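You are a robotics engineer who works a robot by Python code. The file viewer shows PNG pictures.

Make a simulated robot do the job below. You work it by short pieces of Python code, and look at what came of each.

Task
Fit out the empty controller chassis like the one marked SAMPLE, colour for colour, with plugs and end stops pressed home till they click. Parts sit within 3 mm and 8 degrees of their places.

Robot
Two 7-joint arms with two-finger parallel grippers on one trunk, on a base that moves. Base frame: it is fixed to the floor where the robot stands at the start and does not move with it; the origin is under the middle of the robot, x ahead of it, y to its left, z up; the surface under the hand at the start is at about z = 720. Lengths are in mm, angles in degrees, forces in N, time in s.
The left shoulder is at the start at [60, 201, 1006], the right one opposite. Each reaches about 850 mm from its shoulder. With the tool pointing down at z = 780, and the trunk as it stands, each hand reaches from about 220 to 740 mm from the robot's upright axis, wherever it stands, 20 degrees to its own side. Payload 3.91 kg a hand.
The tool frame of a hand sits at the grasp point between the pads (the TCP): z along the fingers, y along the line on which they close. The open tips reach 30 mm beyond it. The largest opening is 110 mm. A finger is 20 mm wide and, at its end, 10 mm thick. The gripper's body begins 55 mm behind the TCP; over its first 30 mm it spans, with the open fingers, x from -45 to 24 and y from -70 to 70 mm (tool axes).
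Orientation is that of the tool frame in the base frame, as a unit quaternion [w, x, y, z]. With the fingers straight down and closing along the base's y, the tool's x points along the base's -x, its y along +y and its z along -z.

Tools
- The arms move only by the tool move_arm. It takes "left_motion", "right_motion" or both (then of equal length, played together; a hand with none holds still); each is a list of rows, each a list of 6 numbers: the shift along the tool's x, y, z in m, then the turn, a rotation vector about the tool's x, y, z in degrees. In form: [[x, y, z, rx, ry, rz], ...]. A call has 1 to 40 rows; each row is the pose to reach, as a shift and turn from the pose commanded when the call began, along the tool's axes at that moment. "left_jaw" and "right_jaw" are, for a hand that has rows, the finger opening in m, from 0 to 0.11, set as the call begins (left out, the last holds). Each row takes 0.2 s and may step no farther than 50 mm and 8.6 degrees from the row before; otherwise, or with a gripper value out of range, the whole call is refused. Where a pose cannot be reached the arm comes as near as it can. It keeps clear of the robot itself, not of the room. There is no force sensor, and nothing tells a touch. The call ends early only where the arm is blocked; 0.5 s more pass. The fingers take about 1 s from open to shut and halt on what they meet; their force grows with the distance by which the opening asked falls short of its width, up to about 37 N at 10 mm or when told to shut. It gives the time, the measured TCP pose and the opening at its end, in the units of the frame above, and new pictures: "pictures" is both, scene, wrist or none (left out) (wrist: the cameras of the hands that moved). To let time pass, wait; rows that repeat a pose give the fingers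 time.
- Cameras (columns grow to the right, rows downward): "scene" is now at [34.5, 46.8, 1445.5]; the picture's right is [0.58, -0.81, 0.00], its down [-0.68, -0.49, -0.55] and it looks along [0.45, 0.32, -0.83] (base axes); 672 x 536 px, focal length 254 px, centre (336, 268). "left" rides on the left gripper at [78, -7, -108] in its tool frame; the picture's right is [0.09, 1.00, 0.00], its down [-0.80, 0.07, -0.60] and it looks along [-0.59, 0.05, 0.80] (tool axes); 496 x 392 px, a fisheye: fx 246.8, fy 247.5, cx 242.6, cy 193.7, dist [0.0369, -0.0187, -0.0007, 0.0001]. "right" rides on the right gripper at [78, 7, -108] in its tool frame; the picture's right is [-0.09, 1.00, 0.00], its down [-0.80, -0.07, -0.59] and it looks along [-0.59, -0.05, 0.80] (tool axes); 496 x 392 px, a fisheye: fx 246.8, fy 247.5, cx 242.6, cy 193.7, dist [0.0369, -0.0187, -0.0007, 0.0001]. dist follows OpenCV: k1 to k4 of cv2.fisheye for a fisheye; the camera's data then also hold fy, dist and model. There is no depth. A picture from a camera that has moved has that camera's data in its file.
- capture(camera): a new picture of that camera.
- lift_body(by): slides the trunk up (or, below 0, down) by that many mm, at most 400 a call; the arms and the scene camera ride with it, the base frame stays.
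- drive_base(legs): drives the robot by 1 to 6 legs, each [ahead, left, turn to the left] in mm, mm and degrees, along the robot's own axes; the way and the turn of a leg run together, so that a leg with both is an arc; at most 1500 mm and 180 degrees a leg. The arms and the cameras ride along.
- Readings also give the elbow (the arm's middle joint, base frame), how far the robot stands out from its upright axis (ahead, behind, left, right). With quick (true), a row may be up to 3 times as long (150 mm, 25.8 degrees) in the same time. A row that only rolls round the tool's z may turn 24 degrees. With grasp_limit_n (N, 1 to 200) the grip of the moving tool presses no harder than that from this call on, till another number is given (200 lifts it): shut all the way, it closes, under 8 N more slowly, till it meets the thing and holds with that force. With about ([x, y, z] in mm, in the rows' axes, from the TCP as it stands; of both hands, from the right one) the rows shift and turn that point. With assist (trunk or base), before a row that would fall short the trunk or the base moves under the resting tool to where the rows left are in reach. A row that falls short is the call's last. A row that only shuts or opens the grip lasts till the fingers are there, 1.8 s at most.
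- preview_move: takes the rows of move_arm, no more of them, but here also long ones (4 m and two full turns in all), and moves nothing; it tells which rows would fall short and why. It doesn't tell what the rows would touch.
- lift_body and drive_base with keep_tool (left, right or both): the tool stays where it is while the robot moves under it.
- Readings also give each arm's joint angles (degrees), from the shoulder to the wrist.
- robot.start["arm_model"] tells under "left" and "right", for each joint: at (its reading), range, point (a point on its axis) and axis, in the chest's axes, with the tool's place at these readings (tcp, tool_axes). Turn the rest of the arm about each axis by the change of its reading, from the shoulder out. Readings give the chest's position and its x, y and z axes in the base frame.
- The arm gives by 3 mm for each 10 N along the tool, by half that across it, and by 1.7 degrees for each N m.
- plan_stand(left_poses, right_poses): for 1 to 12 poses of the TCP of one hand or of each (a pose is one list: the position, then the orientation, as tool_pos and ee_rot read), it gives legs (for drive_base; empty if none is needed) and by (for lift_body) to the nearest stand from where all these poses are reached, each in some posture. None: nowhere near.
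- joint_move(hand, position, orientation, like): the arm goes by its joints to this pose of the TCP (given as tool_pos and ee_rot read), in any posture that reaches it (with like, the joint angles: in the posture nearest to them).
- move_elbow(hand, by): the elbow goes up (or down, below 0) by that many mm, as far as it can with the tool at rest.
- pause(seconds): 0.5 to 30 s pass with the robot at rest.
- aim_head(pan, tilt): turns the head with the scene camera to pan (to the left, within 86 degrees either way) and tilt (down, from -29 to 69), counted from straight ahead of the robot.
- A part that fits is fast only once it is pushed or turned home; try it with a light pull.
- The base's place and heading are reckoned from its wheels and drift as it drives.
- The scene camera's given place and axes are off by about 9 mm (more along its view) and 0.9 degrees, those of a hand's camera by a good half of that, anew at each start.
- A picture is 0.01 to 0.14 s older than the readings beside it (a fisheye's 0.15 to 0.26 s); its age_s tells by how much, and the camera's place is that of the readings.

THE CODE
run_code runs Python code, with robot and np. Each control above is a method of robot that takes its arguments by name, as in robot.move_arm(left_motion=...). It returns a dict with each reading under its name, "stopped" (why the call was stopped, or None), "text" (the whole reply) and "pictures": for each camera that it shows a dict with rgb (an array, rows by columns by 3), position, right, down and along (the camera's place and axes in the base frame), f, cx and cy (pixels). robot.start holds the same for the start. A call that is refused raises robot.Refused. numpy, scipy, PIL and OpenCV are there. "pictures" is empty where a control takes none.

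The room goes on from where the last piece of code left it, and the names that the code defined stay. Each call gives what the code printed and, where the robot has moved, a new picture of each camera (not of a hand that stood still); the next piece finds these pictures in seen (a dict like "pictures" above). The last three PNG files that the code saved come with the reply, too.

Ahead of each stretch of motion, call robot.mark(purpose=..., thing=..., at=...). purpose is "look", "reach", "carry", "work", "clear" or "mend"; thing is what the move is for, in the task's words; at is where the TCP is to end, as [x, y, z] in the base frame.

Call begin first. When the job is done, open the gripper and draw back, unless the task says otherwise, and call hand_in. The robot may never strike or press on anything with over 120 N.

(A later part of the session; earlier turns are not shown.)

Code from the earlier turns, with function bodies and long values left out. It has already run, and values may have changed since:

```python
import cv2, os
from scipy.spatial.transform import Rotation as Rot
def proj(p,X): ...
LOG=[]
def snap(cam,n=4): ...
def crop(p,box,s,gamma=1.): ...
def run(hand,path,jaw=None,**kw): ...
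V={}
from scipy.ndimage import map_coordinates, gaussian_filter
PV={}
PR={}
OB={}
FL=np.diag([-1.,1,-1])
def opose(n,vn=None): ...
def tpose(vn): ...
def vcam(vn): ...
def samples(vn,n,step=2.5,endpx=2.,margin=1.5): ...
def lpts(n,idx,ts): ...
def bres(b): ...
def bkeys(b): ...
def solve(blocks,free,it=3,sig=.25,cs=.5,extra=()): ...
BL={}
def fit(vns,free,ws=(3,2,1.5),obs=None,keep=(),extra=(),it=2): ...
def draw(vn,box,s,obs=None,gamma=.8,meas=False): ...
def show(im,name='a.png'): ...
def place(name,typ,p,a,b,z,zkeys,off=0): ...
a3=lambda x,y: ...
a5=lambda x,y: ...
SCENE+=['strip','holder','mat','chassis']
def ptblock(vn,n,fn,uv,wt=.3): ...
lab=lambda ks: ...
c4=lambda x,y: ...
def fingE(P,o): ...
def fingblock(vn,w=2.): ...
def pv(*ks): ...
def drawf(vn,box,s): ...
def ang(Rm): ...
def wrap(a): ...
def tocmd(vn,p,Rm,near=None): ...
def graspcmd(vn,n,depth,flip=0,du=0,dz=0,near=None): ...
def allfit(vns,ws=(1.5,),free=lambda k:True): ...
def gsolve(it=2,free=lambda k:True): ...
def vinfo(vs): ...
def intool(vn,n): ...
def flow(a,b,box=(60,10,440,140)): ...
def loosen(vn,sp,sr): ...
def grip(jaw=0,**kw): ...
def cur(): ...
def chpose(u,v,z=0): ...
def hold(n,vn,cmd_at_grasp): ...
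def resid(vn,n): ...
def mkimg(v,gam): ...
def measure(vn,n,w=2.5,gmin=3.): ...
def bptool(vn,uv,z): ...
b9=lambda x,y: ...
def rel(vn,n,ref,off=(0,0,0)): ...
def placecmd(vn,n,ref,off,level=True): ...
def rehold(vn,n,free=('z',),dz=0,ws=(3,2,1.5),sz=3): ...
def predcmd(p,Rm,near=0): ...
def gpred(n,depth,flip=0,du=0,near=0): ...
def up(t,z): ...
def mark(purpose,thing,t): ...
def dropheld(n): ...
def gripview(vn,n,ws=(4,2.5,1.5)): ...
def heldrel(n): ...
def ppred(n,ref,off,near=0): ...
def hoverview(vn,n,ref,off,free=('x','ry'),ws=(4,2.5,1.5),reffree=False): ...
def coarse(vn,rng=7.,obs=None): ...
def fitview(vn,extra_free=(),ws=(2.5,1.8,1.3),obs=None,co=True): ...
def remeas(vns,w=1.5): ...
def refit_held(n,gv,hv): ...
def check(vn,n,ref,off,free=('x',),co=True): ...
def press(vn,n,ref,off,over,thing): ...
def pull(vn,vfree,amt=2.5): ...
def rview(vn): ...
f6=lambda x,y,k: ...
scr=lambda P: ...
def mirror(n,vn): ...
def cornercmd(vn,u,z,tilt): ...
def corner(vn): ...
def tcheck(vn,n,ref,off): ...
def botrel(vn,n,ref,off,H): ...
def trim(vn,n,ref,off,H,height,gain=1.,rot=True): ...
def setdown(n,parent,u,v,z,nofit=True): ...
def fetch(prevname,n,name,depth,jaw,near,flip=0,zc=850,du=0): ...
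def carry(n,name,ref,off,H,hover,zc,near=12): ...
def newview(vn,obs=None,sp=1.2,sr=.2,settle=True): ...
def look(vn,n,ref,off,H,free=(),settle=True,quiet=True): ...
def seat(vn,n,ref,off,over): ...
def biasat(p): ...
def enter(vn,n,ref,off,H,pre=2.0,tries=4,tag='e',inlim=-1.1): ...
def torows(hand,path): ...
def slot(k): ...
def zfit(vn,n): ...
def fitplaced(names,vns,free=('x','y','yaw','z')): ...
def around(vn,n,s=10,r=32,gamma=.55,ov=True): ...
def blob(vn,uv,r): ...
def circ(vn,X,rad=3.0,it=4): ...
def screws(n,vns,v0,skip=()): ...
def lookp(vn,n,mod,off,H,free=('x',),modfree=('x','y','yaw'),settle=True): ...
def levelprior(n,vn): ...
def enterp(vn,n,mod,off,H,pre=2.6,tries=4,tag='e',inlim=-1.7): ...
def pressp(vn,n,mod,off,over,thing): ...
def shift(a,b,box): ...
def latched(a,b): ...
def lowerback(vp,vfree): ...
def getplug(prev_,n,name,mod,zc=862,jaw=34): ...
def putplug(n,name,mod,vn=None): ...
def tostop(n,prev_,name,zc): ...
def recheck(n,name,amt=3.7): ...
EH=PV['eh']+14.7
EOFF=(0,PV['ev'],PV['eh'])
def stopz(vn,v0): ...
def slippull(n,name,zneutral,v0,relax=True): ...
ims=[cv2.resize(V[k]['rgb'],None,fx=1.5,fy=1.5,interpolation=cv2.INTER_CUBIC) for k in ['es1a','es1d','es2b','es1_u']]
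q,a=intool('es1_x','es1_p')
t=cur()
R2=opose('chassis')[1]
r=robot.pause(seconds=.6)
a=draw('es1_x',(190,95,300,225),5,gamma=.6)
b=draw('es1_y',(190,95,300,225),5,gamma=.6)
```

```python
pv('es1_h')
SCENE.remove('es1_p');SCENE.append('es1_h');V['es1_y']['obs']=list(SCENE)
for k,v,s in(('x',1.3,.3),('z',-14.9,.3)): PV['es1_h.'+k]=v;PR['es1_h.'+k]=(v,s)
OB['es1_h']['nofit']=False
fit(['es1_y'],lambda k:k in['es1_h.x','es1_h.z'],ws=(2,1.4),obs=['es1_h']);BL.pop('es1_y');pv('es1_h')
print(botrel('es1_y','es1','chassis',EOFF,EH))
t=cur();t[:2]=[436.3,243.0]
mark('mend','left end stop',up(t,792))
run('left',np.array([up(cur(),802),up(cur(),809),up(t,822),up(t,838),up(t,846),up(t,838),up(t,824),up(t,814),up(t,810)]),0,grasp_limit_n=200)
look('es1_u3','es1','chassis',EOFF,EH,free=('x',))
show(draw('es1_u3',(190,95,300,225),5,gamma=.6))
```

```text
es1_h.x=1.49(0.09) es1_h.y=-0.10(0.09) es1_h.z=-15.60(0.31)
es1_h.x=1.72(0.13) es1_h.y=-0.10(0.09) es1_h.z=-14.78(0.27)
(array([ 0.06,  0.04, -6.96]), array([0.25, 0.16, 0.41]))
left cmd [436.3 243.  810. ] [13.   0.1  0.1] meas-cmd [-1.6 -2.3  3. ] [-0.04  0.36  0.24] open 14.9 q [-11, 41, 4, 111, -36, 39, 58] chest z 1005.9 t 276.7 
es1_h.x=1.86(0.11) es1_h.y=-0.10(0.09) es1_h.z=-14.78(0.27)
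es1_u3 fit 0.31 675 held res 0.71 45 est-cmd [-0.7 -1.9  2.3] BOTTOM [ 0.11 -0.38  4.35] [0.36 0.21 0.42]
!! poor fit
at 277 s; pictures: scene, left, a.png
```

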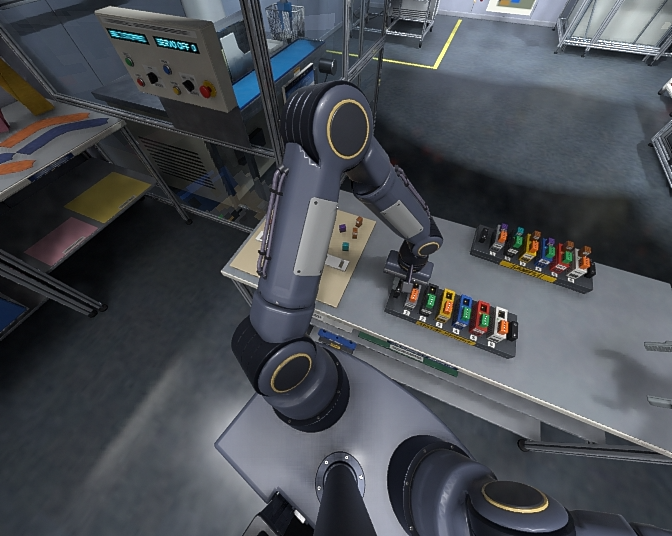

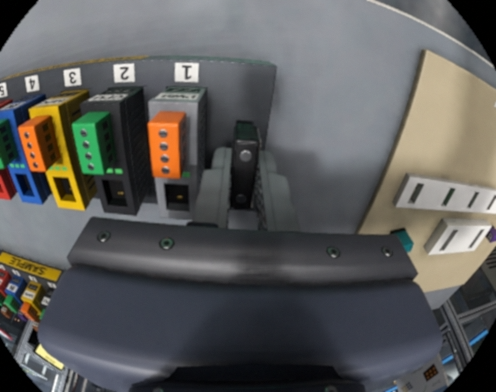

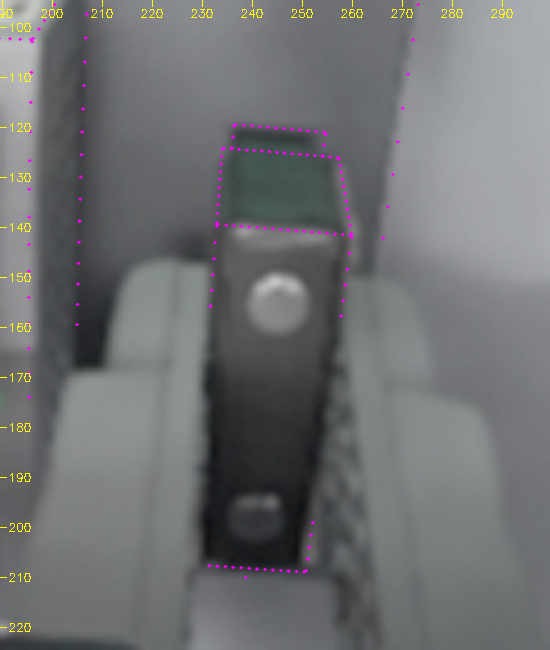

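```python
vn=enter('es1_u3','es1','chassis',EOFF,EH,pre=3.3,inlim=-2.2,tag='h')
assert vn
t=trim(vn,'es1','chassis',EOFF,EH,-14.7,gain=.6,rot=False);TS=t.copy()
run('left',np.array([t+[0,0,dz,0,0,0] for dz in(7,3,0,-1.5)]))
look('es1_lt','es1','chassis',EOFF,EH);print(tpose('es1_lt')[0],stopz('es1_lt',PV['ev']))
```

```text
trim [-0.03  0.27 -7.65  0.    0.    0.  ]
left cmd [436.3 243.3 802.4] [13.   0.1  0.1] meas-cmd [-1.9 -1.4  2. ] [-0.14  0.23 -0.11] open 14.9 q [-10, 42, 4, 111, -38, 38, 59] chest z 1005.8 t 278.1 
es1_h0 fit 0.31 639 held res 0.58 48 est-cmd [-1.5 -1.2  2.2] BOTTOM [-0.19  0.26 -3.38] [-0.14 -0.01  0.12]
trim [  0.15  -0.13 -11.32   0.     0.     0.  ]
left cmd [436.4 243.1 789.5] [13.   0.1  0.1] meas-cmd [-1.9 -2.2  2.5] [-0.14  0.23  0.  ] open 14.9 q [-10, 44, 3, 111, -38, 36, 60] chest z 1005.8 t 279.8 
es1_lt fit 0.30 590 held res 0.40 50 est-cmd [-1.1 -1.5  3.3] BOTTOM [  0.1   -0.09 -15.08] [0.08 0.14 0.18]
[435.37 241.65 792.83] [array([-15.1 , 157.73,  25.28]), array([ 14.9 , 157.95,  25.86])]
at 280 s; pictures: scene, left
```

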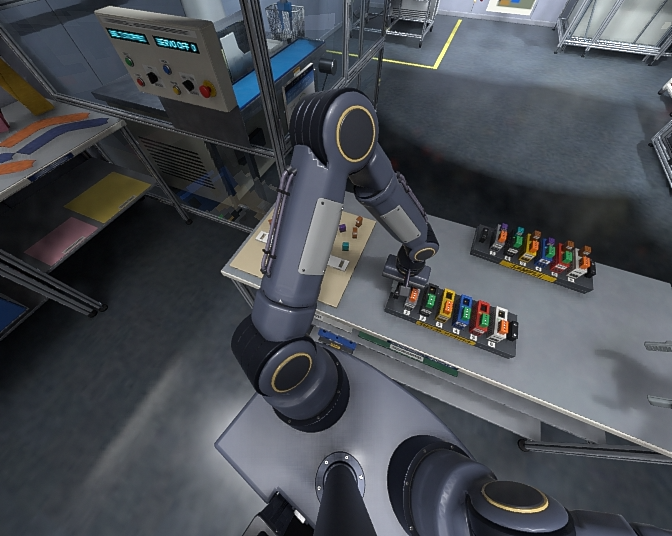

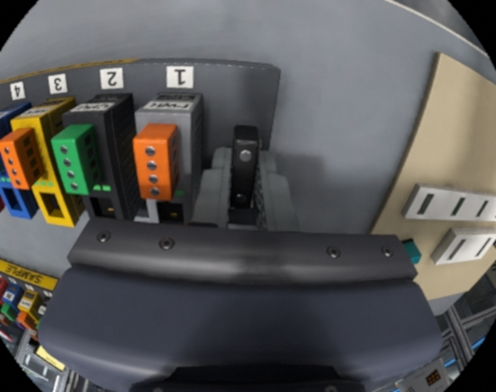

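```python
t=cur();mark('work','left end stop',up(t,791))
run('left',np.array([up(t,z) for z in(784,777.5,773,771.5)]))
look('es1_v3','es1','chassis',EOFF,EH);print(tpose('es1_v3')[0],stopz('es1_v3',PV['ev']), shift(V['es1_lt'],V['es1_v3'],(235,128,255,200)))
```

```text
left cmd [436.4 243.1 771.5] [13.   0.1  0.1] meas-cmd [-1.4 -2.4 20.4] [-0.08 -0.22  0.  ] open 15.0 q [-11, 44, 3, 111, -39, 36, 60] chest z 1005.3 t 281.3 
es1_v3 fit 0.30 594 held res 0.76 41 est-cmd [-1.1 -1.6 20. ] BOTTOM [  0.47  -0.22 -16.41] [ 0.06 -0.29  0.19]
!! poor fit
[435.36 241.53 791.48] [array([-15.1 , 157.59,  25.33]), array([ 14.9 , 157.94,  25.86])] [0.05 1.1 ]
at 282 s; pictures: scene
```

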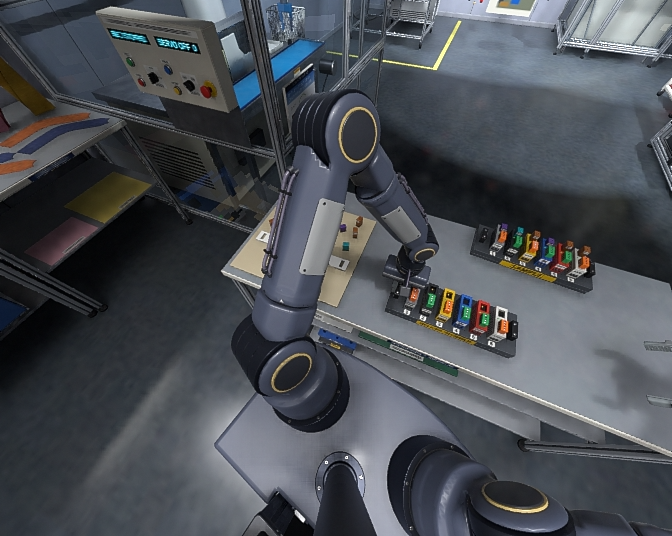

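```python
def lightpull(n,name,zneutral,v0,vn,rise=7,lim=1.5):
    t=up(cur(),zneutral);mark('work',name,t+[0,0,rise,0,0,0])
    run('left',np.array([(cur()+t)/2,t]),20,grasp_limit_n=200)
    run('left',np.array([t]),0,grasp_limit_n=lim)
    r=robot.pause(seconds=.5);print('opening',r['left_opening'])
    run('left',np.array([t+[0,0,rise*a,0,0,0] for a in(.25,.6,1)]))
    if n+'_h' in SCENE: SCENE.remove(n+'_h');SCENE.append(n+'_p')
    newview(vn,sp=3);print(fitview(vn));BL.pop(vn);vinfo([vn]);print(intool(vn,n+'_p'),'screws',stopz(vn,v0))
lightpull('es1','left end stop',789.7,PV['ev'],'es1_w3')
a=draw('es1_v3',(190,95,300,225),5,gamma=.6);b=draw('es1_w3',(190,95,300,225),5,gamma=.6)
show(np.hstack([a,b]))
```

```text
left cmd [436.4 243.1 789.7] [13.   0.1  0.1] meas-cmd [-2.8 -2.4  1.6] [ 0.02 -0.1   0.  ] open 19.7 q [-11, 44, 3, 111, -39, 36, 60] chest z 1004.9 t 282.9 
left cmd [436.4 243.1 789.7] [13.   0.1  0.1] meas-cmd [-1.8 -4.   1.2] [ 0.02 -0.1  -0.11] open 16.0 q [-11, 44, 3, 111, -39, 36, 60] chest z 1005.0 t 284.7 
opening 15.9
left cmd [436.4 243.1 796.7] [13.   0.1  0.1] meas-cmd [-2.5 -2.6  2.3] [0.1  0.14 0.  ] open 15.9 q [-11, 43, 3, 111, -38, 37, 59] chest z 1005.0 t 286.3 
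(0.29376660334585636, 626)
es1_w3 d [ 0.24 -0.43  0.17  0.08  0.06 -0.05] est-cmd [-1.8 -2.3  3.1] [-0.06 -0.13  0.23] read-cmd [-2.4 -2.5  2.4] cam-cmd [-1.6 -1.3  3.4]
(array([  2.31,   0.79, -21.15]), array([-0.32,  0.01,  0.03])) screws [array([-15.1 , 157.26,  30.23]), array([ 14.9 , 157.11,  29.54])]
at 287 s; pictures: scene, left, a.png
```

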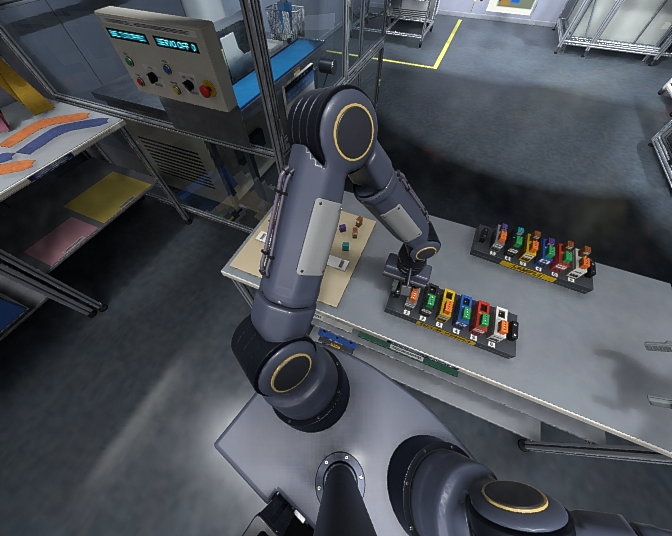

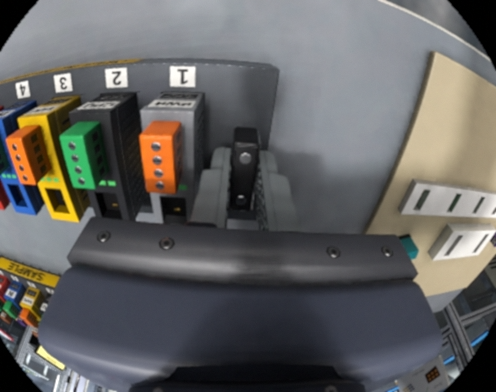

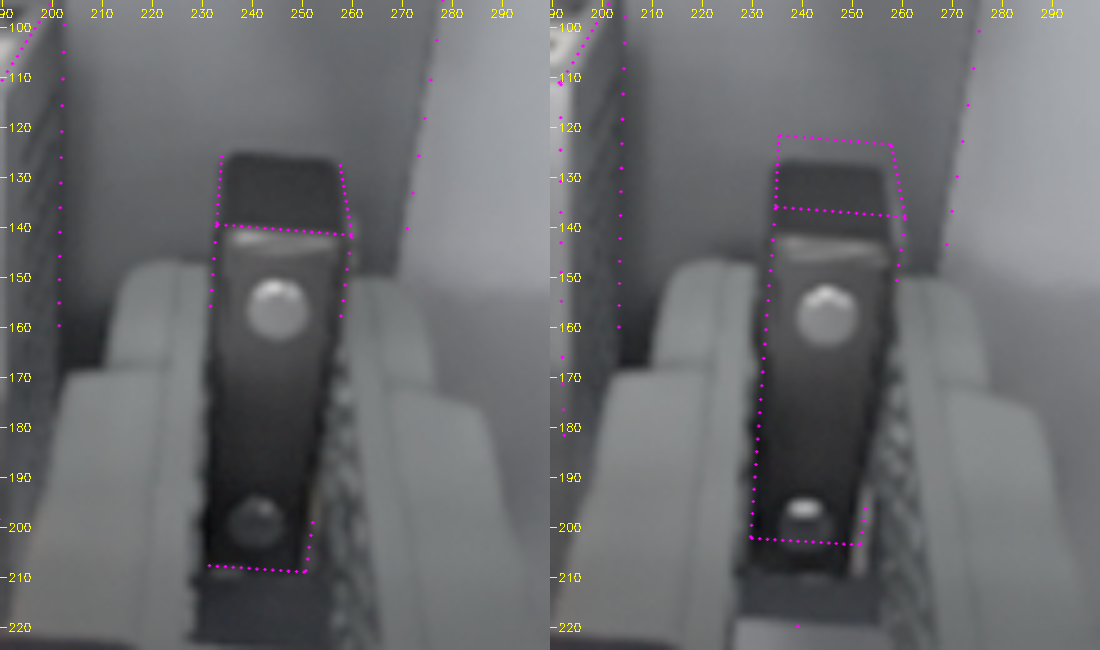

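```python
def cr(vn,box,s,g=.5): return crop(V[vn],box,s,g)
a=cr('es1a',(215,80,355,170),7);b=cr('L1',(225,125,325,185),9)[:630]
W=max(a.shape[1],b.shape[1]);pad=lambda im:np.pad(im,((0,0),(0,W-im.shape[1]),(0,0)))
show(np.vstack([pad(a),pad(b)]),'a.png')
p=snap('right',12);V['Rt']=p
a=cr('Rt',(0,80,150,210),7,.6);b=cr('Rt',(185,105,295,235),7,.6)
show(np.hstack([a,b]),'b.png')
p=snap('scene',12);V['St']=p
a=cr('St',(465,215,605,300),8,.7);b=cr('St',(380,270,520,360),8,.7)
show(np.vstack([a,b]),'c.png')
```

```text
at 287 s; pictures: a.png, b.png, c.png
```

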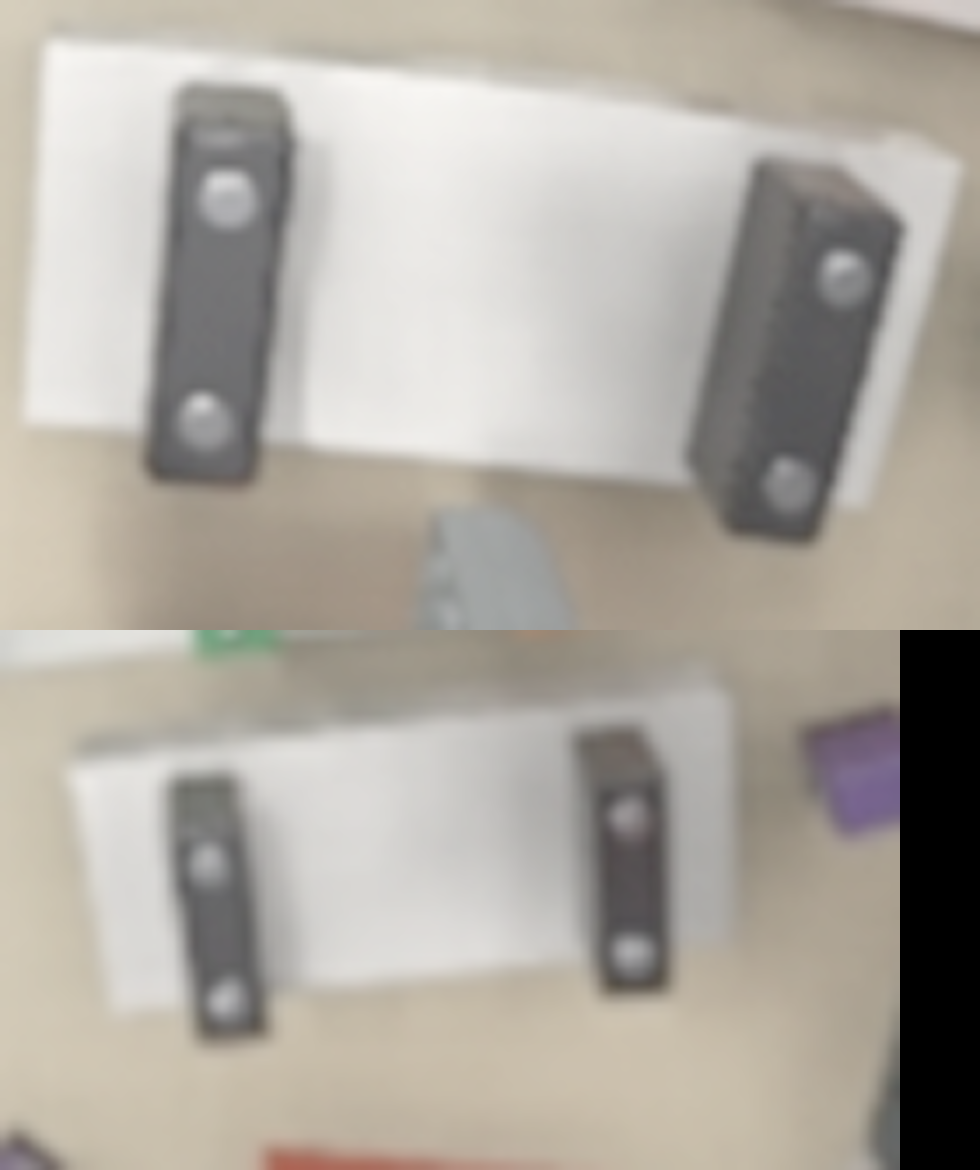

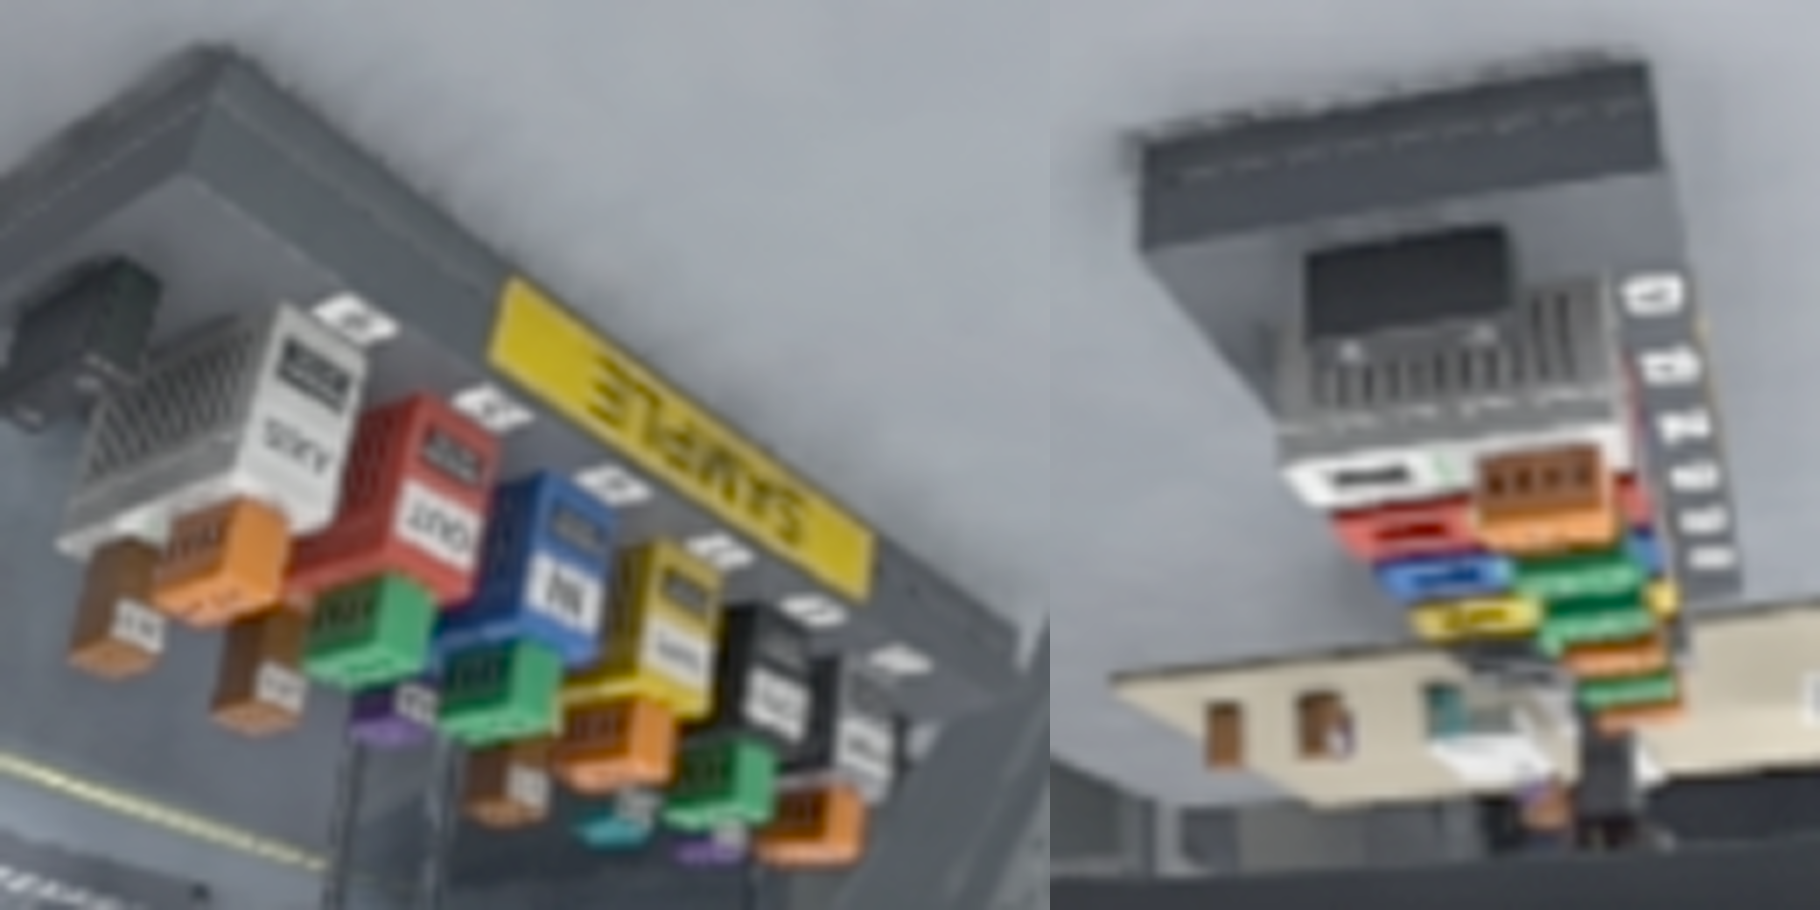

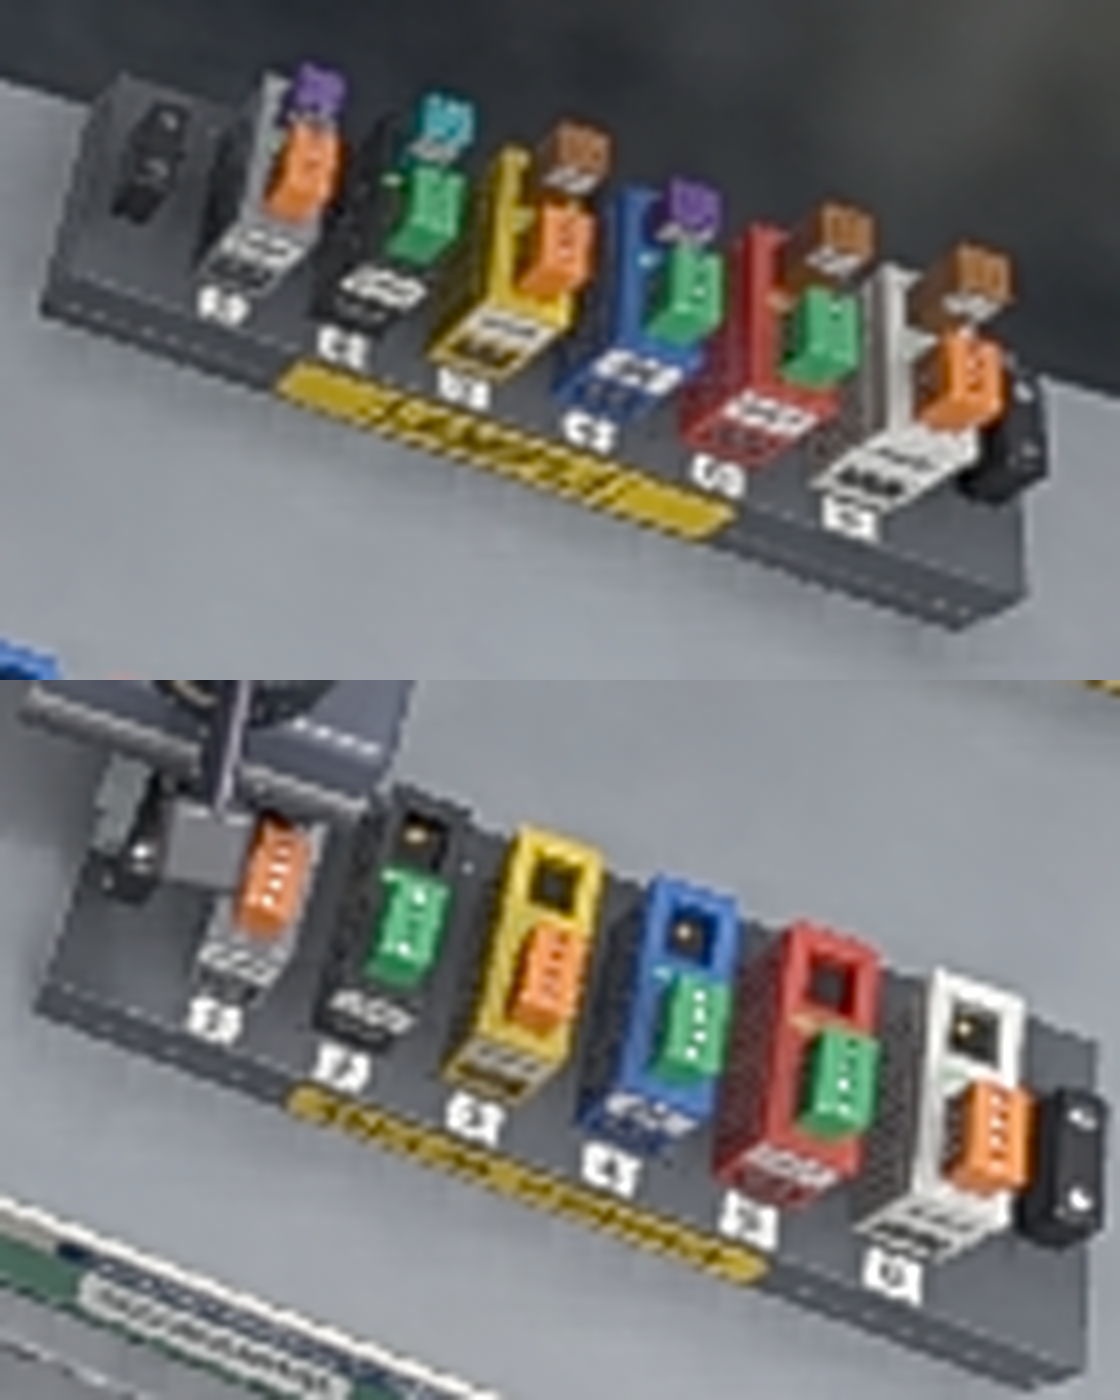

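```python
for n in['o1','g3','g2','o2','g1','o3']:
    print(n,end=' ');latched(n+'_p1',n+'_q')
latched('g3_p1','g3_q2')
R2=opose('chassis')[1];p2=opose('chassis')[0]
for k in [k for k in V if k.startswith('es') and 'v_'+k+'.x' in PV]:
    tp,tR=tpose(k);print(k,(R2.T@(tp-p2)).round(2),np.degrees(Rot.from_matrix(R2.T@tR@FL).as_rotvec()).round(2),V[k]['open'])
for a,b in(('es1f','es1g'),('es1h','es1i'),('es2d','es2e'),('es2e','es2f'),('es2k','es2l'),('es1_r1','es1_r2'),('es1_v2','es1_w'),('es1_x','es1_y'),('es1_v3','es1_w3')):
    print(a,b,shift(V[a],V[b],(235,128,255,200)))
```

```text
o1 shift: module front [-0.01  0.02] back socket [ 0.14 -0.03] plug [-0.   -0.07] rise 1.73
g3 shift: module front [-0.04  0.02] back socket [-0.31  0.02] plug [0.03 0.03] rise 0.46
g2 shift: module front [-0.04  0.01] back socket [-0.22  0.2 ] plug [-0.02 -0.  ] rise 3.98
o2 shift: module front [-0.02 -0.05] back socket [-0.47  0.43] plug [-0.07  0.08] rise 2.97
g1 shift: module front [-0.14 -0.09] back socket [0.23 0.08] plug [0.03 0.04] rise 4.72
o3 shift: module front [-0.04  0.01] back socket [-0.1   0.63] plug [0.08 0.04] rise 3.89
shift: module front [-0.01  0.  ] back socket [-0.2   0.01] plug [0.09 0.05] rise 2.33
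es1a [107.68 460.78 113.17] [-0.05  0.4   0.19] 40.1
es1b [103.58 461.82  50.59] [ 0.25 -0.16  0.65] 40.1
es1c [103.15 462.49  47.43] [ 0.31 -0.23  0.68] 40.1
es1d [ -0.33 159.8   67.95] [ 0.09 -0.5   0.16] 14.7
es1e [  0.42 158.6   47.61] [-0.26 -0.01 -0.32] 14.7
es1f [ -0.27 157.96  39.27] [-0.03 -0.49 -0.29] 14.7
es1g [ -0.33 158.68  42.22] [-0.48 -0.13 -0.32] 14.7
es1h [  0.27 157.92  34.01] [ 0.09 -0.31 -0.3 ] 14.7
es1i [  0.24 157.95  34.02] [ 0.05 -0.36 -0.31] 14.7
es2a [102.19 544.27  33.21] [-0.25 -0.01  0.61] 14.7
es2b [  -3.3  -152.73   62.59] [ 0.11 -0.29  0.21] 14.7
es2c [  -2.28 -158.04   46.49] [ 0.04 -0.61  0.22] 14.7
es2d [  -2.58 -157.8    40.6 ] [-0.   -0.5   0.18] 14.7
es2e [  -2.51 -157.8    40.61] [ 0.05 -0.47  0.17] 14.7
es2f [  -2.3  -157.94   46.34] [-0.12 -0.56  0.2 ] 14.7
es2g [  -7.54 -158.34   42.86] [ 0.05 -1.21  0.02] 14.7
es2h [  -0.81 -157.69   45.81] [-0.24 -0.61  0.06] 14.7
es2i [  -0.63 -157.58   47.81] [ 0.22 10.02  0.06] 14.7
es2j [   4.36 -157.89   41.29] [ 0.46 16.84  0.05] 14.7
es2k [   5.32 -157.69   34.32] [ 0.14 17.59 -0.08] 14.8
es2l [   5.27 -157.72   34.51] [ 0.13 17.48 -0.09] 14.8
es1_r [ -1.22 160.23  40.16] [-0.02 -0.03 -0.05] 23.7
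es1_r1 [ -1.42 157.63  39.57] [ 0.31  0.05 -0.05] 14.8
es1_r2 [ -0.92 157.    45.01] [ 0.31  0.21 -0.04] 14.8
es1_u [  0.   156.8   58.45] [ 0.08 -0.02 -0.04] 14.8
es1_f0 [ -1.24 157.38  50.92] [ 0.09  0.01 -0.05] 14.8
es1_v [ -1.51 157.51  39.56] [ 0.17 -0.06 -0.02] 14.8
es1_w [ -2.18 158.06  47.29] [ 0.14  0.19 -0.04] 15.7
es1_u2 [ -0.73 158.51  58.41] [ 0.12  0.17 -0.01] 15.0
es1_g0 [ -0.79 157.49  52.  ] [ 0.22  0.44 -0.01] 14.9
es1_v2 [ -1.52 157.65  40.45] [ 0.17  0.04 -0.04] 14.9
es1_x [ -1.28 158.93  39.97] [ 0.17  0.25 -0.04] 20.7
es1_y [ -1.49 157.77  47.52] [0.25 0.21 0.41] 15.6
es1_u3 [ -1.54 157.24  58.84] [0.36 0.26 0.42] 14.9
es1_h0 [ -2.04 158.37  51.1 ] [-0.14  0.04  0.12] 14.9
es1_lt [ -1.61 157.8   39.41] [0.08 0.19 0.18] 14.9
es1_v3 [ -1.65 157.69  38.06] [ 0.06 -0.24  0.19] 14.9
es1_w3 [ -2.49 157.13  46.35] [ 0.32 -0.01  0.12] 15.9
es1f es1g [0.04 0.01]
es1h es1i [-0.03 -0.  ]
es2d es2e [-0.02 -0.01]
es2e es2f [-0.12  0.02]
es2k es2l [-0.04  0.01]
es1_r1 es1_r2 [-0.01 -0.06]
es1_v2 es1_w [-0.1  -0.37]
es1_x es1_y [2.69 0.19]
es1_v3 es1_w3 [-0.3  1.3]
at 287 s; pictures: none, as the robot has not moved
```

```python
def prof(vn,z,us,v0,hw=3.5):
    p2,R2=opose('chassis');cam=vcam(vn);g_=np.log(gaussian_filter(V[vn]['rgb'].astype(float).mean(2),.4)+8)
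    vs=np.linspace(-hw,hw,9)+v0
    X=np.stack(np.broadcast_arrays(us[:,None],vs[None,:],z+0*vs[None,:]),-1).reshape(-1,3)@R2.T+p2
    uv=proj(cam,X);return map_coordinates(g_,uv.T[::-1],order=3).reshape(len(us),-1).mean(1)
def edge(vn,z,u0,v0,w=1.8,hw=3.5):
    for _ in range(3):
        us=u0+np.arange(-w,w+.01,.05);d=np.abs(np.gradient(prof(vn,z,us,v0,hw)));d=np.maximum(d-.4*d.max(),0);u0=(d*us).sum()/d.sum()
    return u0
ev=PV['ev'];vs=['es1i','es1_r','es1_r1','es1_v','es1_v2','es1_x','es1_lt','es1_v3']
import matplotlib;matplotlib.use('Agg')
for k in vs:
    p2,R2=opose('chassis');c=R2.T@(vcam(k)['position']-p2)
    f=edge(k,0,-62,ev);b=edge(k,0,62,ev);fb=edge(k,0,-24,ev);bt=edge(k,25,24,ev)
    s1=(edge(k,26,-18,ev,hw=.7,w=1.3)+edge(k,26,-12,ev,hw=.7,w=1.3))/2
    l1=edge(k,0,-52.9-6.6,115,hw=5);l2=edge(k,0,-52.9+6.6,115,hw=5)
    k1=(-24-c[0])/c[2];k2=(24-c[0])/(c[2]-25)
    sol=np.linalg.solve([[1,k1],[1,k2]],[fb+24,bt-24])
    print(k,c.round(1),'front %.2f back %.2f label %.2f %.2f | stop fb %.2f screw %.2f bt %.2f'%(f,b,l1,l2,fb,s1,bt),'du,dz',sol.round(2))
```

```text
Traceback (most recent call last):
  File "code109", line 11, in <module>
    import matplotlib;matplotlib.use('Agg')
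    ^^^^^^^^^^^^^^^^^
ModuleNotFoundError: No module named 'matplotlib'
at 287 s; pictures: none, as the robot has not moved
```

```python
def stoph(k,ev=PV['ev']):
    p2,R2=opose('chassis');c=R2.T@(vcam(k)['position']-p2)
    f=edge(k,0,-62,ev);b=edge(k,0,62,ev);fb=edge(k,0,-24,ev);bt=edge(k,25,24,ev)
    s1=(edge(k,26,-18,ev,hw=.7,w=1.3)+edge(k,26,-12,ev,hw=.7,w=1.3))/2
    vl=np.sign(ev)*115
    l1=edge(k,0,-52.9-6.6,vl,hw=5);l2=edge(k,0,-52.9+6.6,vl,hw=5)
    k1=(-24-c[0])/c[2];k2=(24-c[0])/(c[2]-25)
    sol=np.linalg.solve([[1,k1],[1,k2]],[fb+24,bt-24])
    print(k,c.round(1),'front %.2f back %.2f label %.2f %.2f | stop fb %.2f screw %.2f bt %.2f'%(f,b,l1,l2,fb,s1,bt),'du,dz',sol.round(2),round(k1,2),round(k2,2))
for k in ['es1f','es1h','es1i','es1_r','es1_r1','es1_v','es1_v2','es1_x','es1_lt','es1_v3']: stoph(k)
```

```text
es1f [-78.2 150.7 150.3] front -61.60 back 61.20 label -59.62 -45.96 | stop fb -23.76 screw -15.05 bt 23.34 du,dz [ 0.95 -1.97] 0.36 0.82
es1h [-77.3 150.4 145.3] front -61.53 back 61.11 label -59.60 -45.99 | stop fb -23.79 screw -15.15 bt 23.60 du,dz [ 0.69 -1.3 ] 0.37 0.84
es1i [-77.5 150.5 145.3] front -64.09 back 61.15 label -59.56 -45.98 | stop fb -23.79 screw -15.17 bt 23.63 du,dz [ 0.66 -1.22] 0.37 0.84
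es1_r [-78.2 152.6 151.9] front -61.80 back 60.67 label -59.66 -46.06 | stop fb -23.62 screw -14.53 bt 23.84 du,dz [ 0.82 -1.21] 0.36 0.81
es1_r1 [-78.3 149.4 151.3] front -61.63 back 60.79 label -59.62 -46.11 | stop fb -23.98 screw -15.14 bt 23.13 du,dz [ 0.72 -1.96] 0.36 0.81
es1_v [-78.6 149.5 151.2] front -61.69 back 60.79 label -59.63 -46.11 | stop fb -24.04 screw -15.22 bt 23.10 du,dz [ 0.64 -1.9 ] 0.36 0.81
es1_v2 [-78.4 149.6 152.2] front -61.51 back 60.89 label -59.63 -46.11 | stop fb -23.91 screw -15.30 bt 23.89 du,dz [ 0.26 -0.46] 0.36 0.8
es1_x [-77.8 150.9 152. ] front -61.89 back 60.88 label -59.70 -46.09 | stop fb -23.63 screw -14.65 bt 24.60 du,dz [0.19 0.52] 0.35 0.8
es1_lt [-78.2 149.6 151.4] front -61.21 back 60.92 label -59.56 -46.11 | stop fb -23.97 screw -15.29 bt 23.59 du,dz [ 0.38 -0.97] 0.36 0.81
es1_v3 [-79.  149.6 149.5] front -61.19 back 60.84 label -59.61 -46.10 | stop fb -23.92 screw -15.19 bt 23.06 du,dz [ 0.9  -2.22] 0.37 0.83
at 287 s; pictures: none, as the robot has not moved
```

```python
t=cur();mark('mend','left end stop',up(t,786))
run('left',np.array([up(t,z) for z in(793.5,790,787,784.7)]))
newview('es1_z',sp=3);print(fitview('es1_z'));BL.pop('es1_z');vinfo(['es1_z']);print(intool('es1_z','es1_p'),'screws',stopz('es1_z',PV['ev']),shift(V['es1_w3'],V['es1_z'],(235,128,255,200)));stoph('es1_z')
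a=draw('es1_w3',(190,95,300,225),5,gamma=.6);b=draw('es1_z',(190,95,300,225),5,gamma=.6)
show(np.hstack([a,b]))
```

```text
left cmd [436.4 243.1 784.7] [13.   0.1  0.1] meas-cmd [-0.9 -2.6  4.8] [0.12 0.03 0.13] open 16.1 q [-11, 44, 2, 111, -39, 36, 60] chest z 1005.1 t 287.9 
(0.2759042108690237, 582)
es1_z d [ 0.35  0.02 -0.26  0.02  0.04 -0.03] est-cmd [-1.  -1.5  4.1] [0.04 0.01 0.11] read-cmd [-0.9 -2.6  4.4] cam-cmd [-1.8 -0.4  4.3]
(array([  1.38,   0.23, -10.17]), array([-0.2 ,  0.16, -0.06])) screws [array([-15.1 , 157.73,  25.62]), array([ 14.9 , 158.02,  25.99])] [0.44 1.06]
es1_z [-78.8 149.3 146.9] front -61.74 back 60.83 label -59.66 -46.12 | stop fb -24.06 screw -15.02 bt 23.39 du,dz [ 0.37 -1.16] 0.37 0.84
at 288 s; pictures: scene, left, a.png
```

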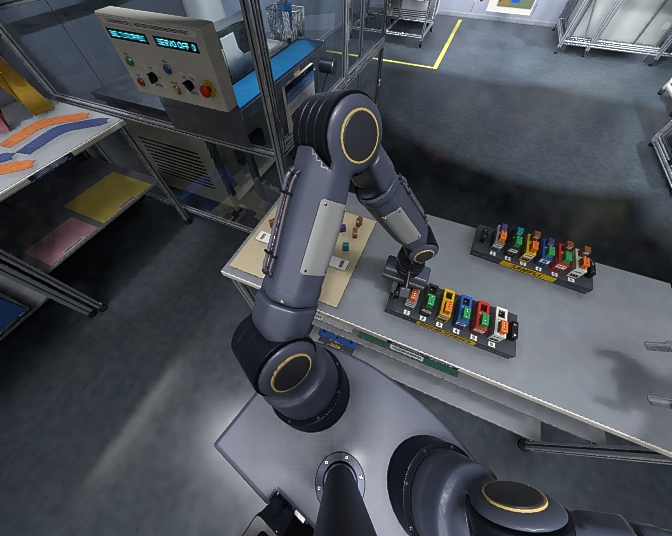

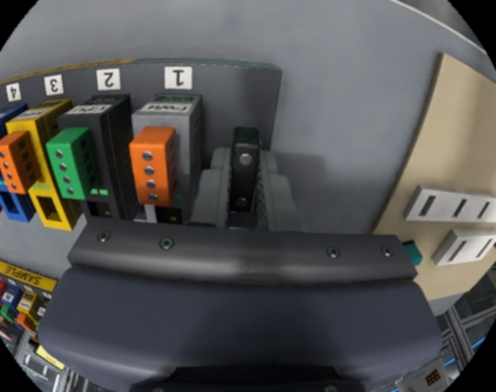

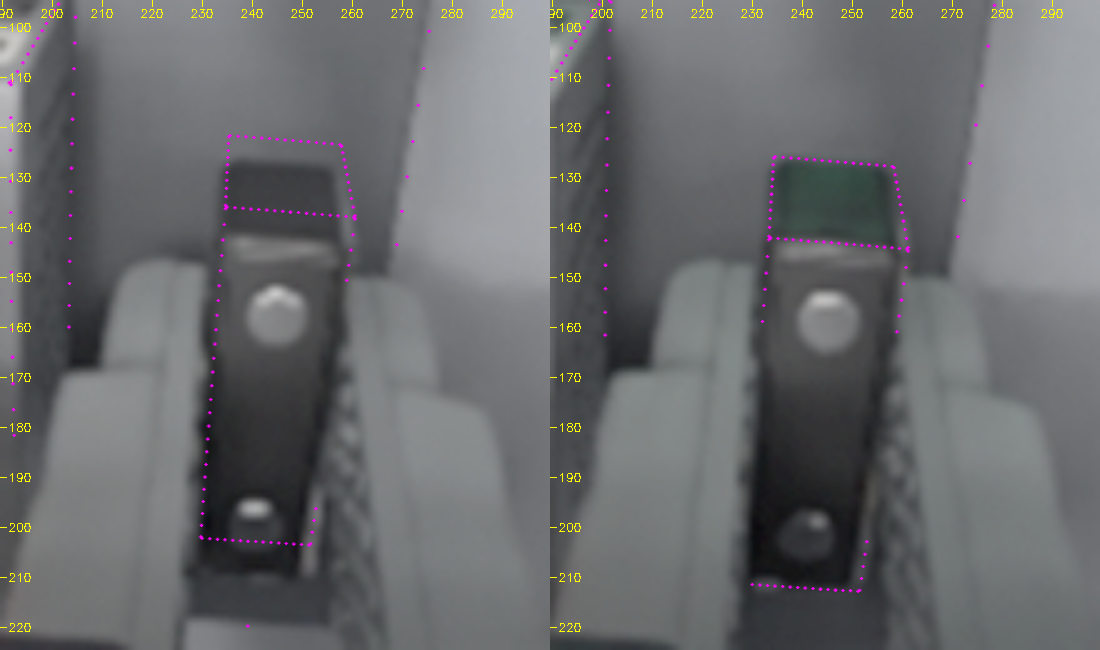

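```python
SCENE.remove('es1_p');SCENE.append('es1_h');V['es1_z']['obs']=list(SCENE)
for k,v,s in(('x',1.6,.3),('z',-10.3,.2)): PV['es1_h.'+k]=v;PR['es1_h.'+k]=(v,s)
OB['es1_h']['nofit']=False
fit(['es1_z'],lambda k:k in['es1_h.x'],ws=(2,1.4),obs=['es1_h']);BL.pop('es1_z');pv('es1_h')
print(botrel('es1_z','es1','chassis',EOFF,EH))
t=cur();t[:2]=[436.3,243.1]
mark('mend','left end stop',up(t,789))
run('left',np.array([up(t,786.5)]),0,grasp_limit_n=200)
run('left',np.array([up(t,z) for z in(791,799,812,826,826,815,808,805.5)]))
look('es1_u4','es1','chassis',EOFF,EH,free=('x',))
show(draw('es1_u4',(190,95,300,225),5,gamma=.6))
```

```text
es1_h.x=1.53(0.10) es1_h.y=-0.10(0.09) es1_h.z=-10.30(0.27)
(array([  0.11,  -0.01, -14.63]), array([ 0.2 , -0.21,  0.21]))
left cmd [436.3 243.1 786.5] [13.   0.1  0.1] meas-cmd [-0.8 -2.6  2.6] [0.   0.02 0.13] open 14.9 q [-12, 44, 2, 111, -39, 35, 60] chest z 1004.9 t 289.1 
left cmd [436.3 243.1 805.5] [13.   0.1  0.1] meas-cmd [-2.6 -2.3  1.9] [0.1  0.14 0.13] open 14.9 q [-12, 42, 3, 111, -37, 38, 58] chest z 1005.0 t 291.0 
es1_h.x=1.76(0.09) es1_h.y=-0.10(0.09) es1_h.z=-10.30(0.27)
es1_u4 fit 0.32 663 held res 0.42 43 est-cmd [-0.8 -1.1  2. ] BOTTOM [0.49 0.43 4.08] [ 0.33 -0.19  0.22]
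at 292 s; pictures: scene, left, a.png
```

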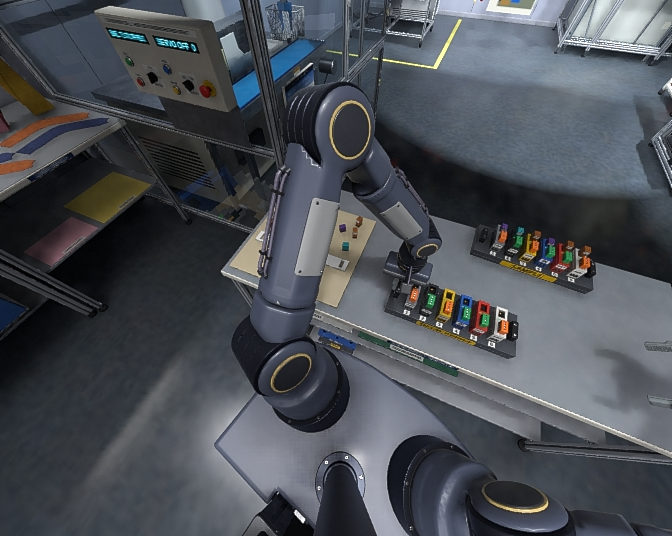

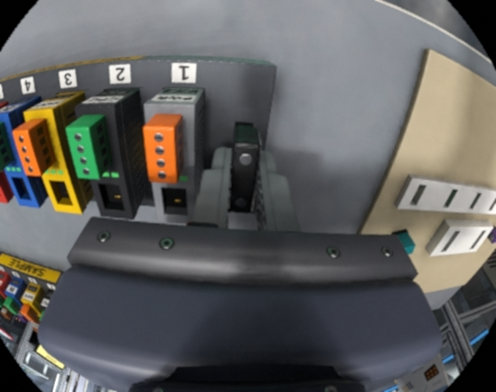

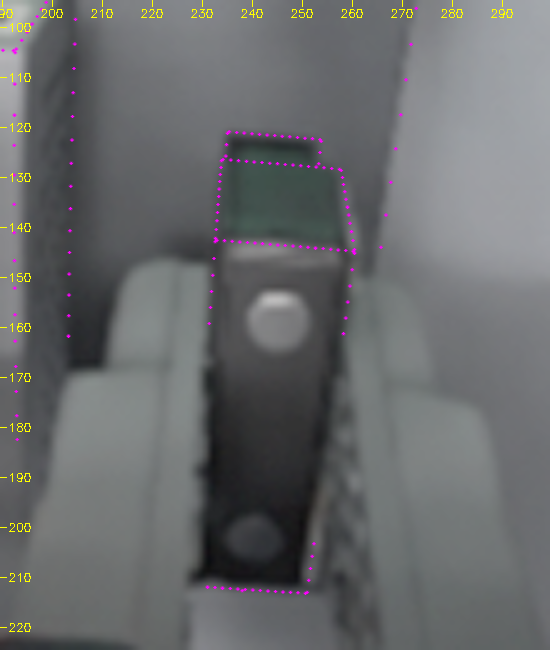

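```python
vn=enter('es1_u4','es1','chassis',EOFF,EH,pre=3.3,inlim=-2.2,tag='i')
assert vn
t=trim(vn,'es1','chassis',EOFF,EH,-14.7,gain=.6,rot=False);TS=t.copy();mark('work','left end stop',t)
run('left',np.array([t+[0,0,dz,0,0,0] for dz in(7.5,2,-4,-9,-12)]))
look('es1_v4','es1','chassis',EOFF,EH);print(tpose('es1_v4')[0],stopz('es1_v4',PV['ev']));stoph('es1_v4')
run('left',np.array([t-[0,0,6,0,0,0],t-[0,0,2,0,0,0]]))
run('left',np.array([t-[0,0,1,0,0,0]]),21)
SCENE.remove('es1_h');SCENE.append('es1_p')
newview('es1_x4',sp=3);print(fitview('es1_x4'));BL.pop('es1_x4');vinfo(['es1_x4']);print(intool('es1_x4','es1_p'),'screws',stopz('es1_x4',PV['ev']));stoph('es1_x4')
a=draw('es1_v4',(190,95,300,225),5,gamma=.6);b=draw('es1_x4',(190,95,300,225),5,gamma=.6)
show(np.hstack([a,b]))
```

```text
trim [-0.23 -0.38 -7.38  0.    0.    0.  ]
left cmd [436.1 242.7 798.1] [13.   0.1  0.1] meas-cmd [-2.  -2.2  3.2] [ 0.14 -0.2   0.  ] open 14.9 q [-12, 42, 2, 111, -38, 37, 59] chest z 1005.0 t 292.3 
es1_i0 fit 0.31 631 held res 0.73 49 est-cmd [-1.  -1.8  2.5] BOTTOM [ 0.06 -0.45 -2.74] [ 0.36 -0.45  0.2 ]
!! poor fit
trim [ -0.09   0.26 -11.96   0.     0.     0.  ]
left cmd [436.  243.  774.2] [13.   0.1  0.1] meas-cmd [-0.9 -1.2 14.8] [-0.1  -0.11 -0.11] open 14.9 q [-10, 45, 3, 111, -40, 36, 61] chest z 1006.6 t 294.0 
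es1_v4 fit 0.29 581 held res 0.50 50 est-cmd [-0.6 -1.4 14.5] BOTTOM [  0.34  -0.05 -14.76] [ 0.19 -0.22  0.14]
[435.38 241.6  788.66] [array([-15.1 , 157.74,  25.47]), array([ 14.9 , 158.02,  25.99])]
es1_v4 [-78.9 149.5 146.7] front -62.22 back 60.81 label -59.76 -46.13 | stop fb -24.08 screw -15.17 bt 23.56 du,dz [ 0.2  -0.76] 0.37 0.85
left cmd [436.  243.  784.2] [13.   0.1  0.1] meas-cmd [-0.8 -1.1  4.8] [-0.11  0.   -0.11] open 14.9 q [-10, 44, 3, 111, -40, 36, 61] chest z 1004.4 t 295.2 
left cmd [436.  243.  785.2] [13.   0.1  0.1] meas-cmd [-2.  -3.6  2.8] [-0.11  0.   -0.11] open 20.7 q [-11, 44, 3, 111, -40, 36, 61] chest z 1004.8 t 295.8 
(0.3240694484358214, 577)
es1_x4 d [-0.29  0.66  0.11  0.17  0.1  -0.03] est-cmd [-1.4 -1.8  3.2] [-0.05 -0.05  0.09] read-cmd [-1.9 -3.4  2.7] cam-cmd [-0.3 -1.6  3.4]
(array([ 2.3 ,  0.52, -9.75]), array([-0.19,  0.09,  0.02])) screws [array([-15.1 , 157.67,  25.49]), array([ 14.9 , 157.79,  26.01])]
es1_x4 [-79.6 149.2 146.5] front -62.26 back 61.30 label -59.59 -46.15 | stop fb -24.02 screw -15.19 bt 23.58 du,dz [ 0.3  -0.85] 0.38 0.85
at 296 s; pictures: scene, left, a.png
```

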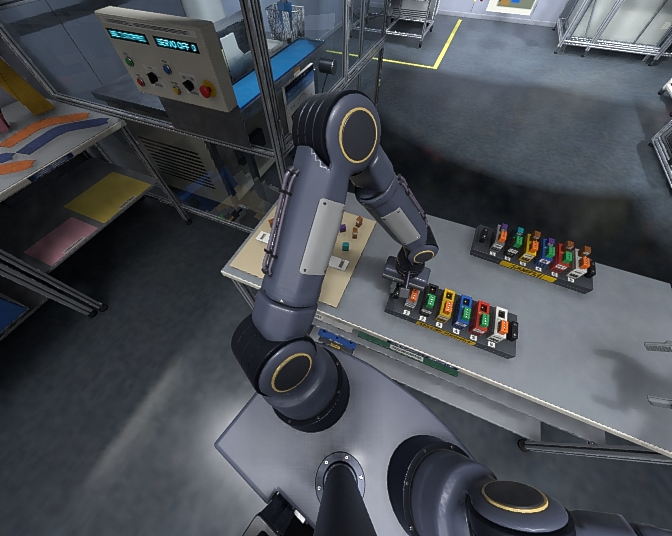

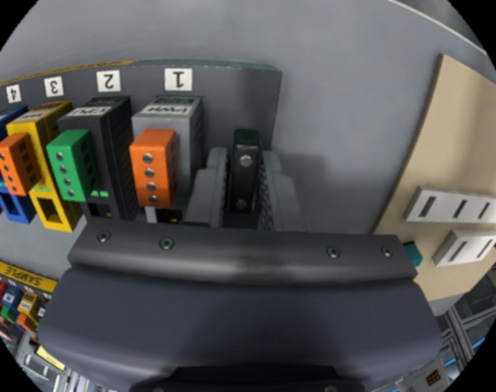

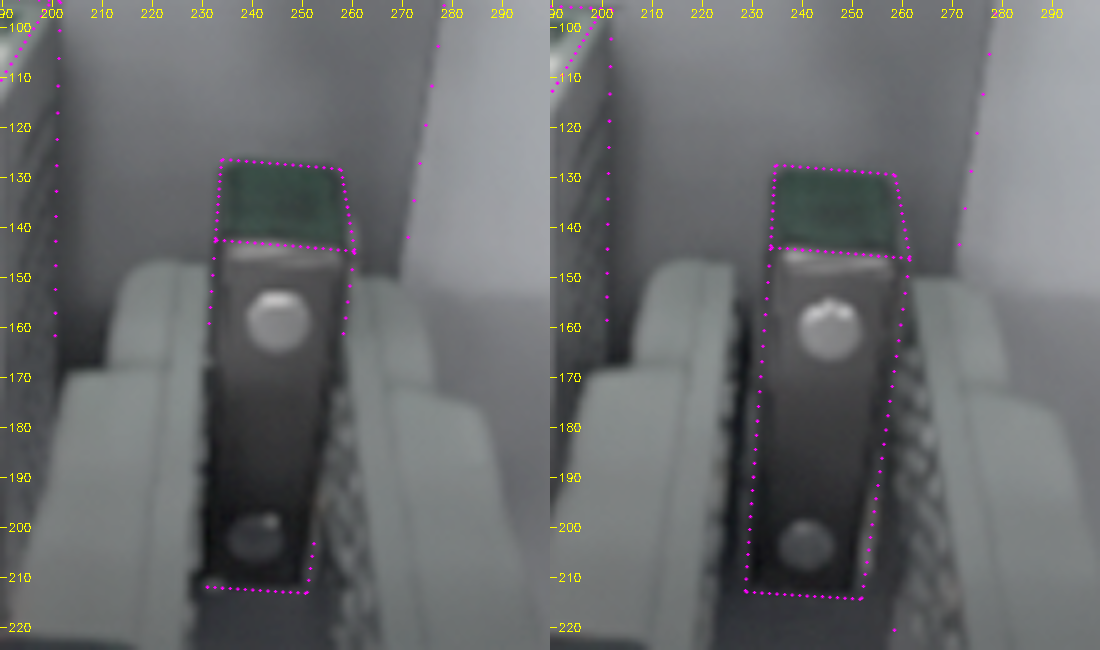

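```python
t=cur();R2=opose('chassis')[1];t1=t.copy();t1[:3]+=R2@[0,5.0,0]
mark('work','left end stop',t1)
run('left',np.array([(t+t1)/2,t1]),grasp_limit_n=1.5)
newview('es1_n',sp=3);print(fitview('es1_n'));BL.pop('es1_n');vinfo(['es1_n']);print(intool('es1_n','es1_p'),'screws',stopz('es1_n',PV['ev']));stoph('es1_n')
a=draw('es1_x4',(190,95,300,225),5,gamma=.6);b=draw('es1_n',(190,95,300,225),5,gamma=.6)
show(np.hstack([a,b]))
```

```text
left cmd [434.9 247.9 785.2] [13.   0.1  0.1] meas-cmd [ 0.1 -3.3  2.6] [-0.21 -0.12 -0.11] open 21.2 q [-10, 44, 3, 112, -40, 35, 60] chest z 1004.9 t 296.9 
(0.3129598505539266, 585)
es1_n d [-1.21 -0.39  0.05  0.07  0.12 -0.  ] est-cmd [-1.  -3.2  3.4] [-0.06 -0.01 -0.14] read-cmd [ 0.1 -3.1  2.7] cam-cmd [ 0.4 -2.7  3.9]
(array([ 2.17, -2.96, -9.93]), array([0.05, 0.13, 0.03])) screws [array([-15.1 , 158.35,  25.52]), array([ 14.9 , 158.33,  25.57])]
es1_n [-79.6 153.2 146.7] front -61.39 back 60.44 label -59.69 -46.13 | stop fb -24.03 screw -15.24 bt 23.04 du,dz [ 0.72 -1.98] 0.38 0.85
at 297 s; pictures: scene, left, a.png
```

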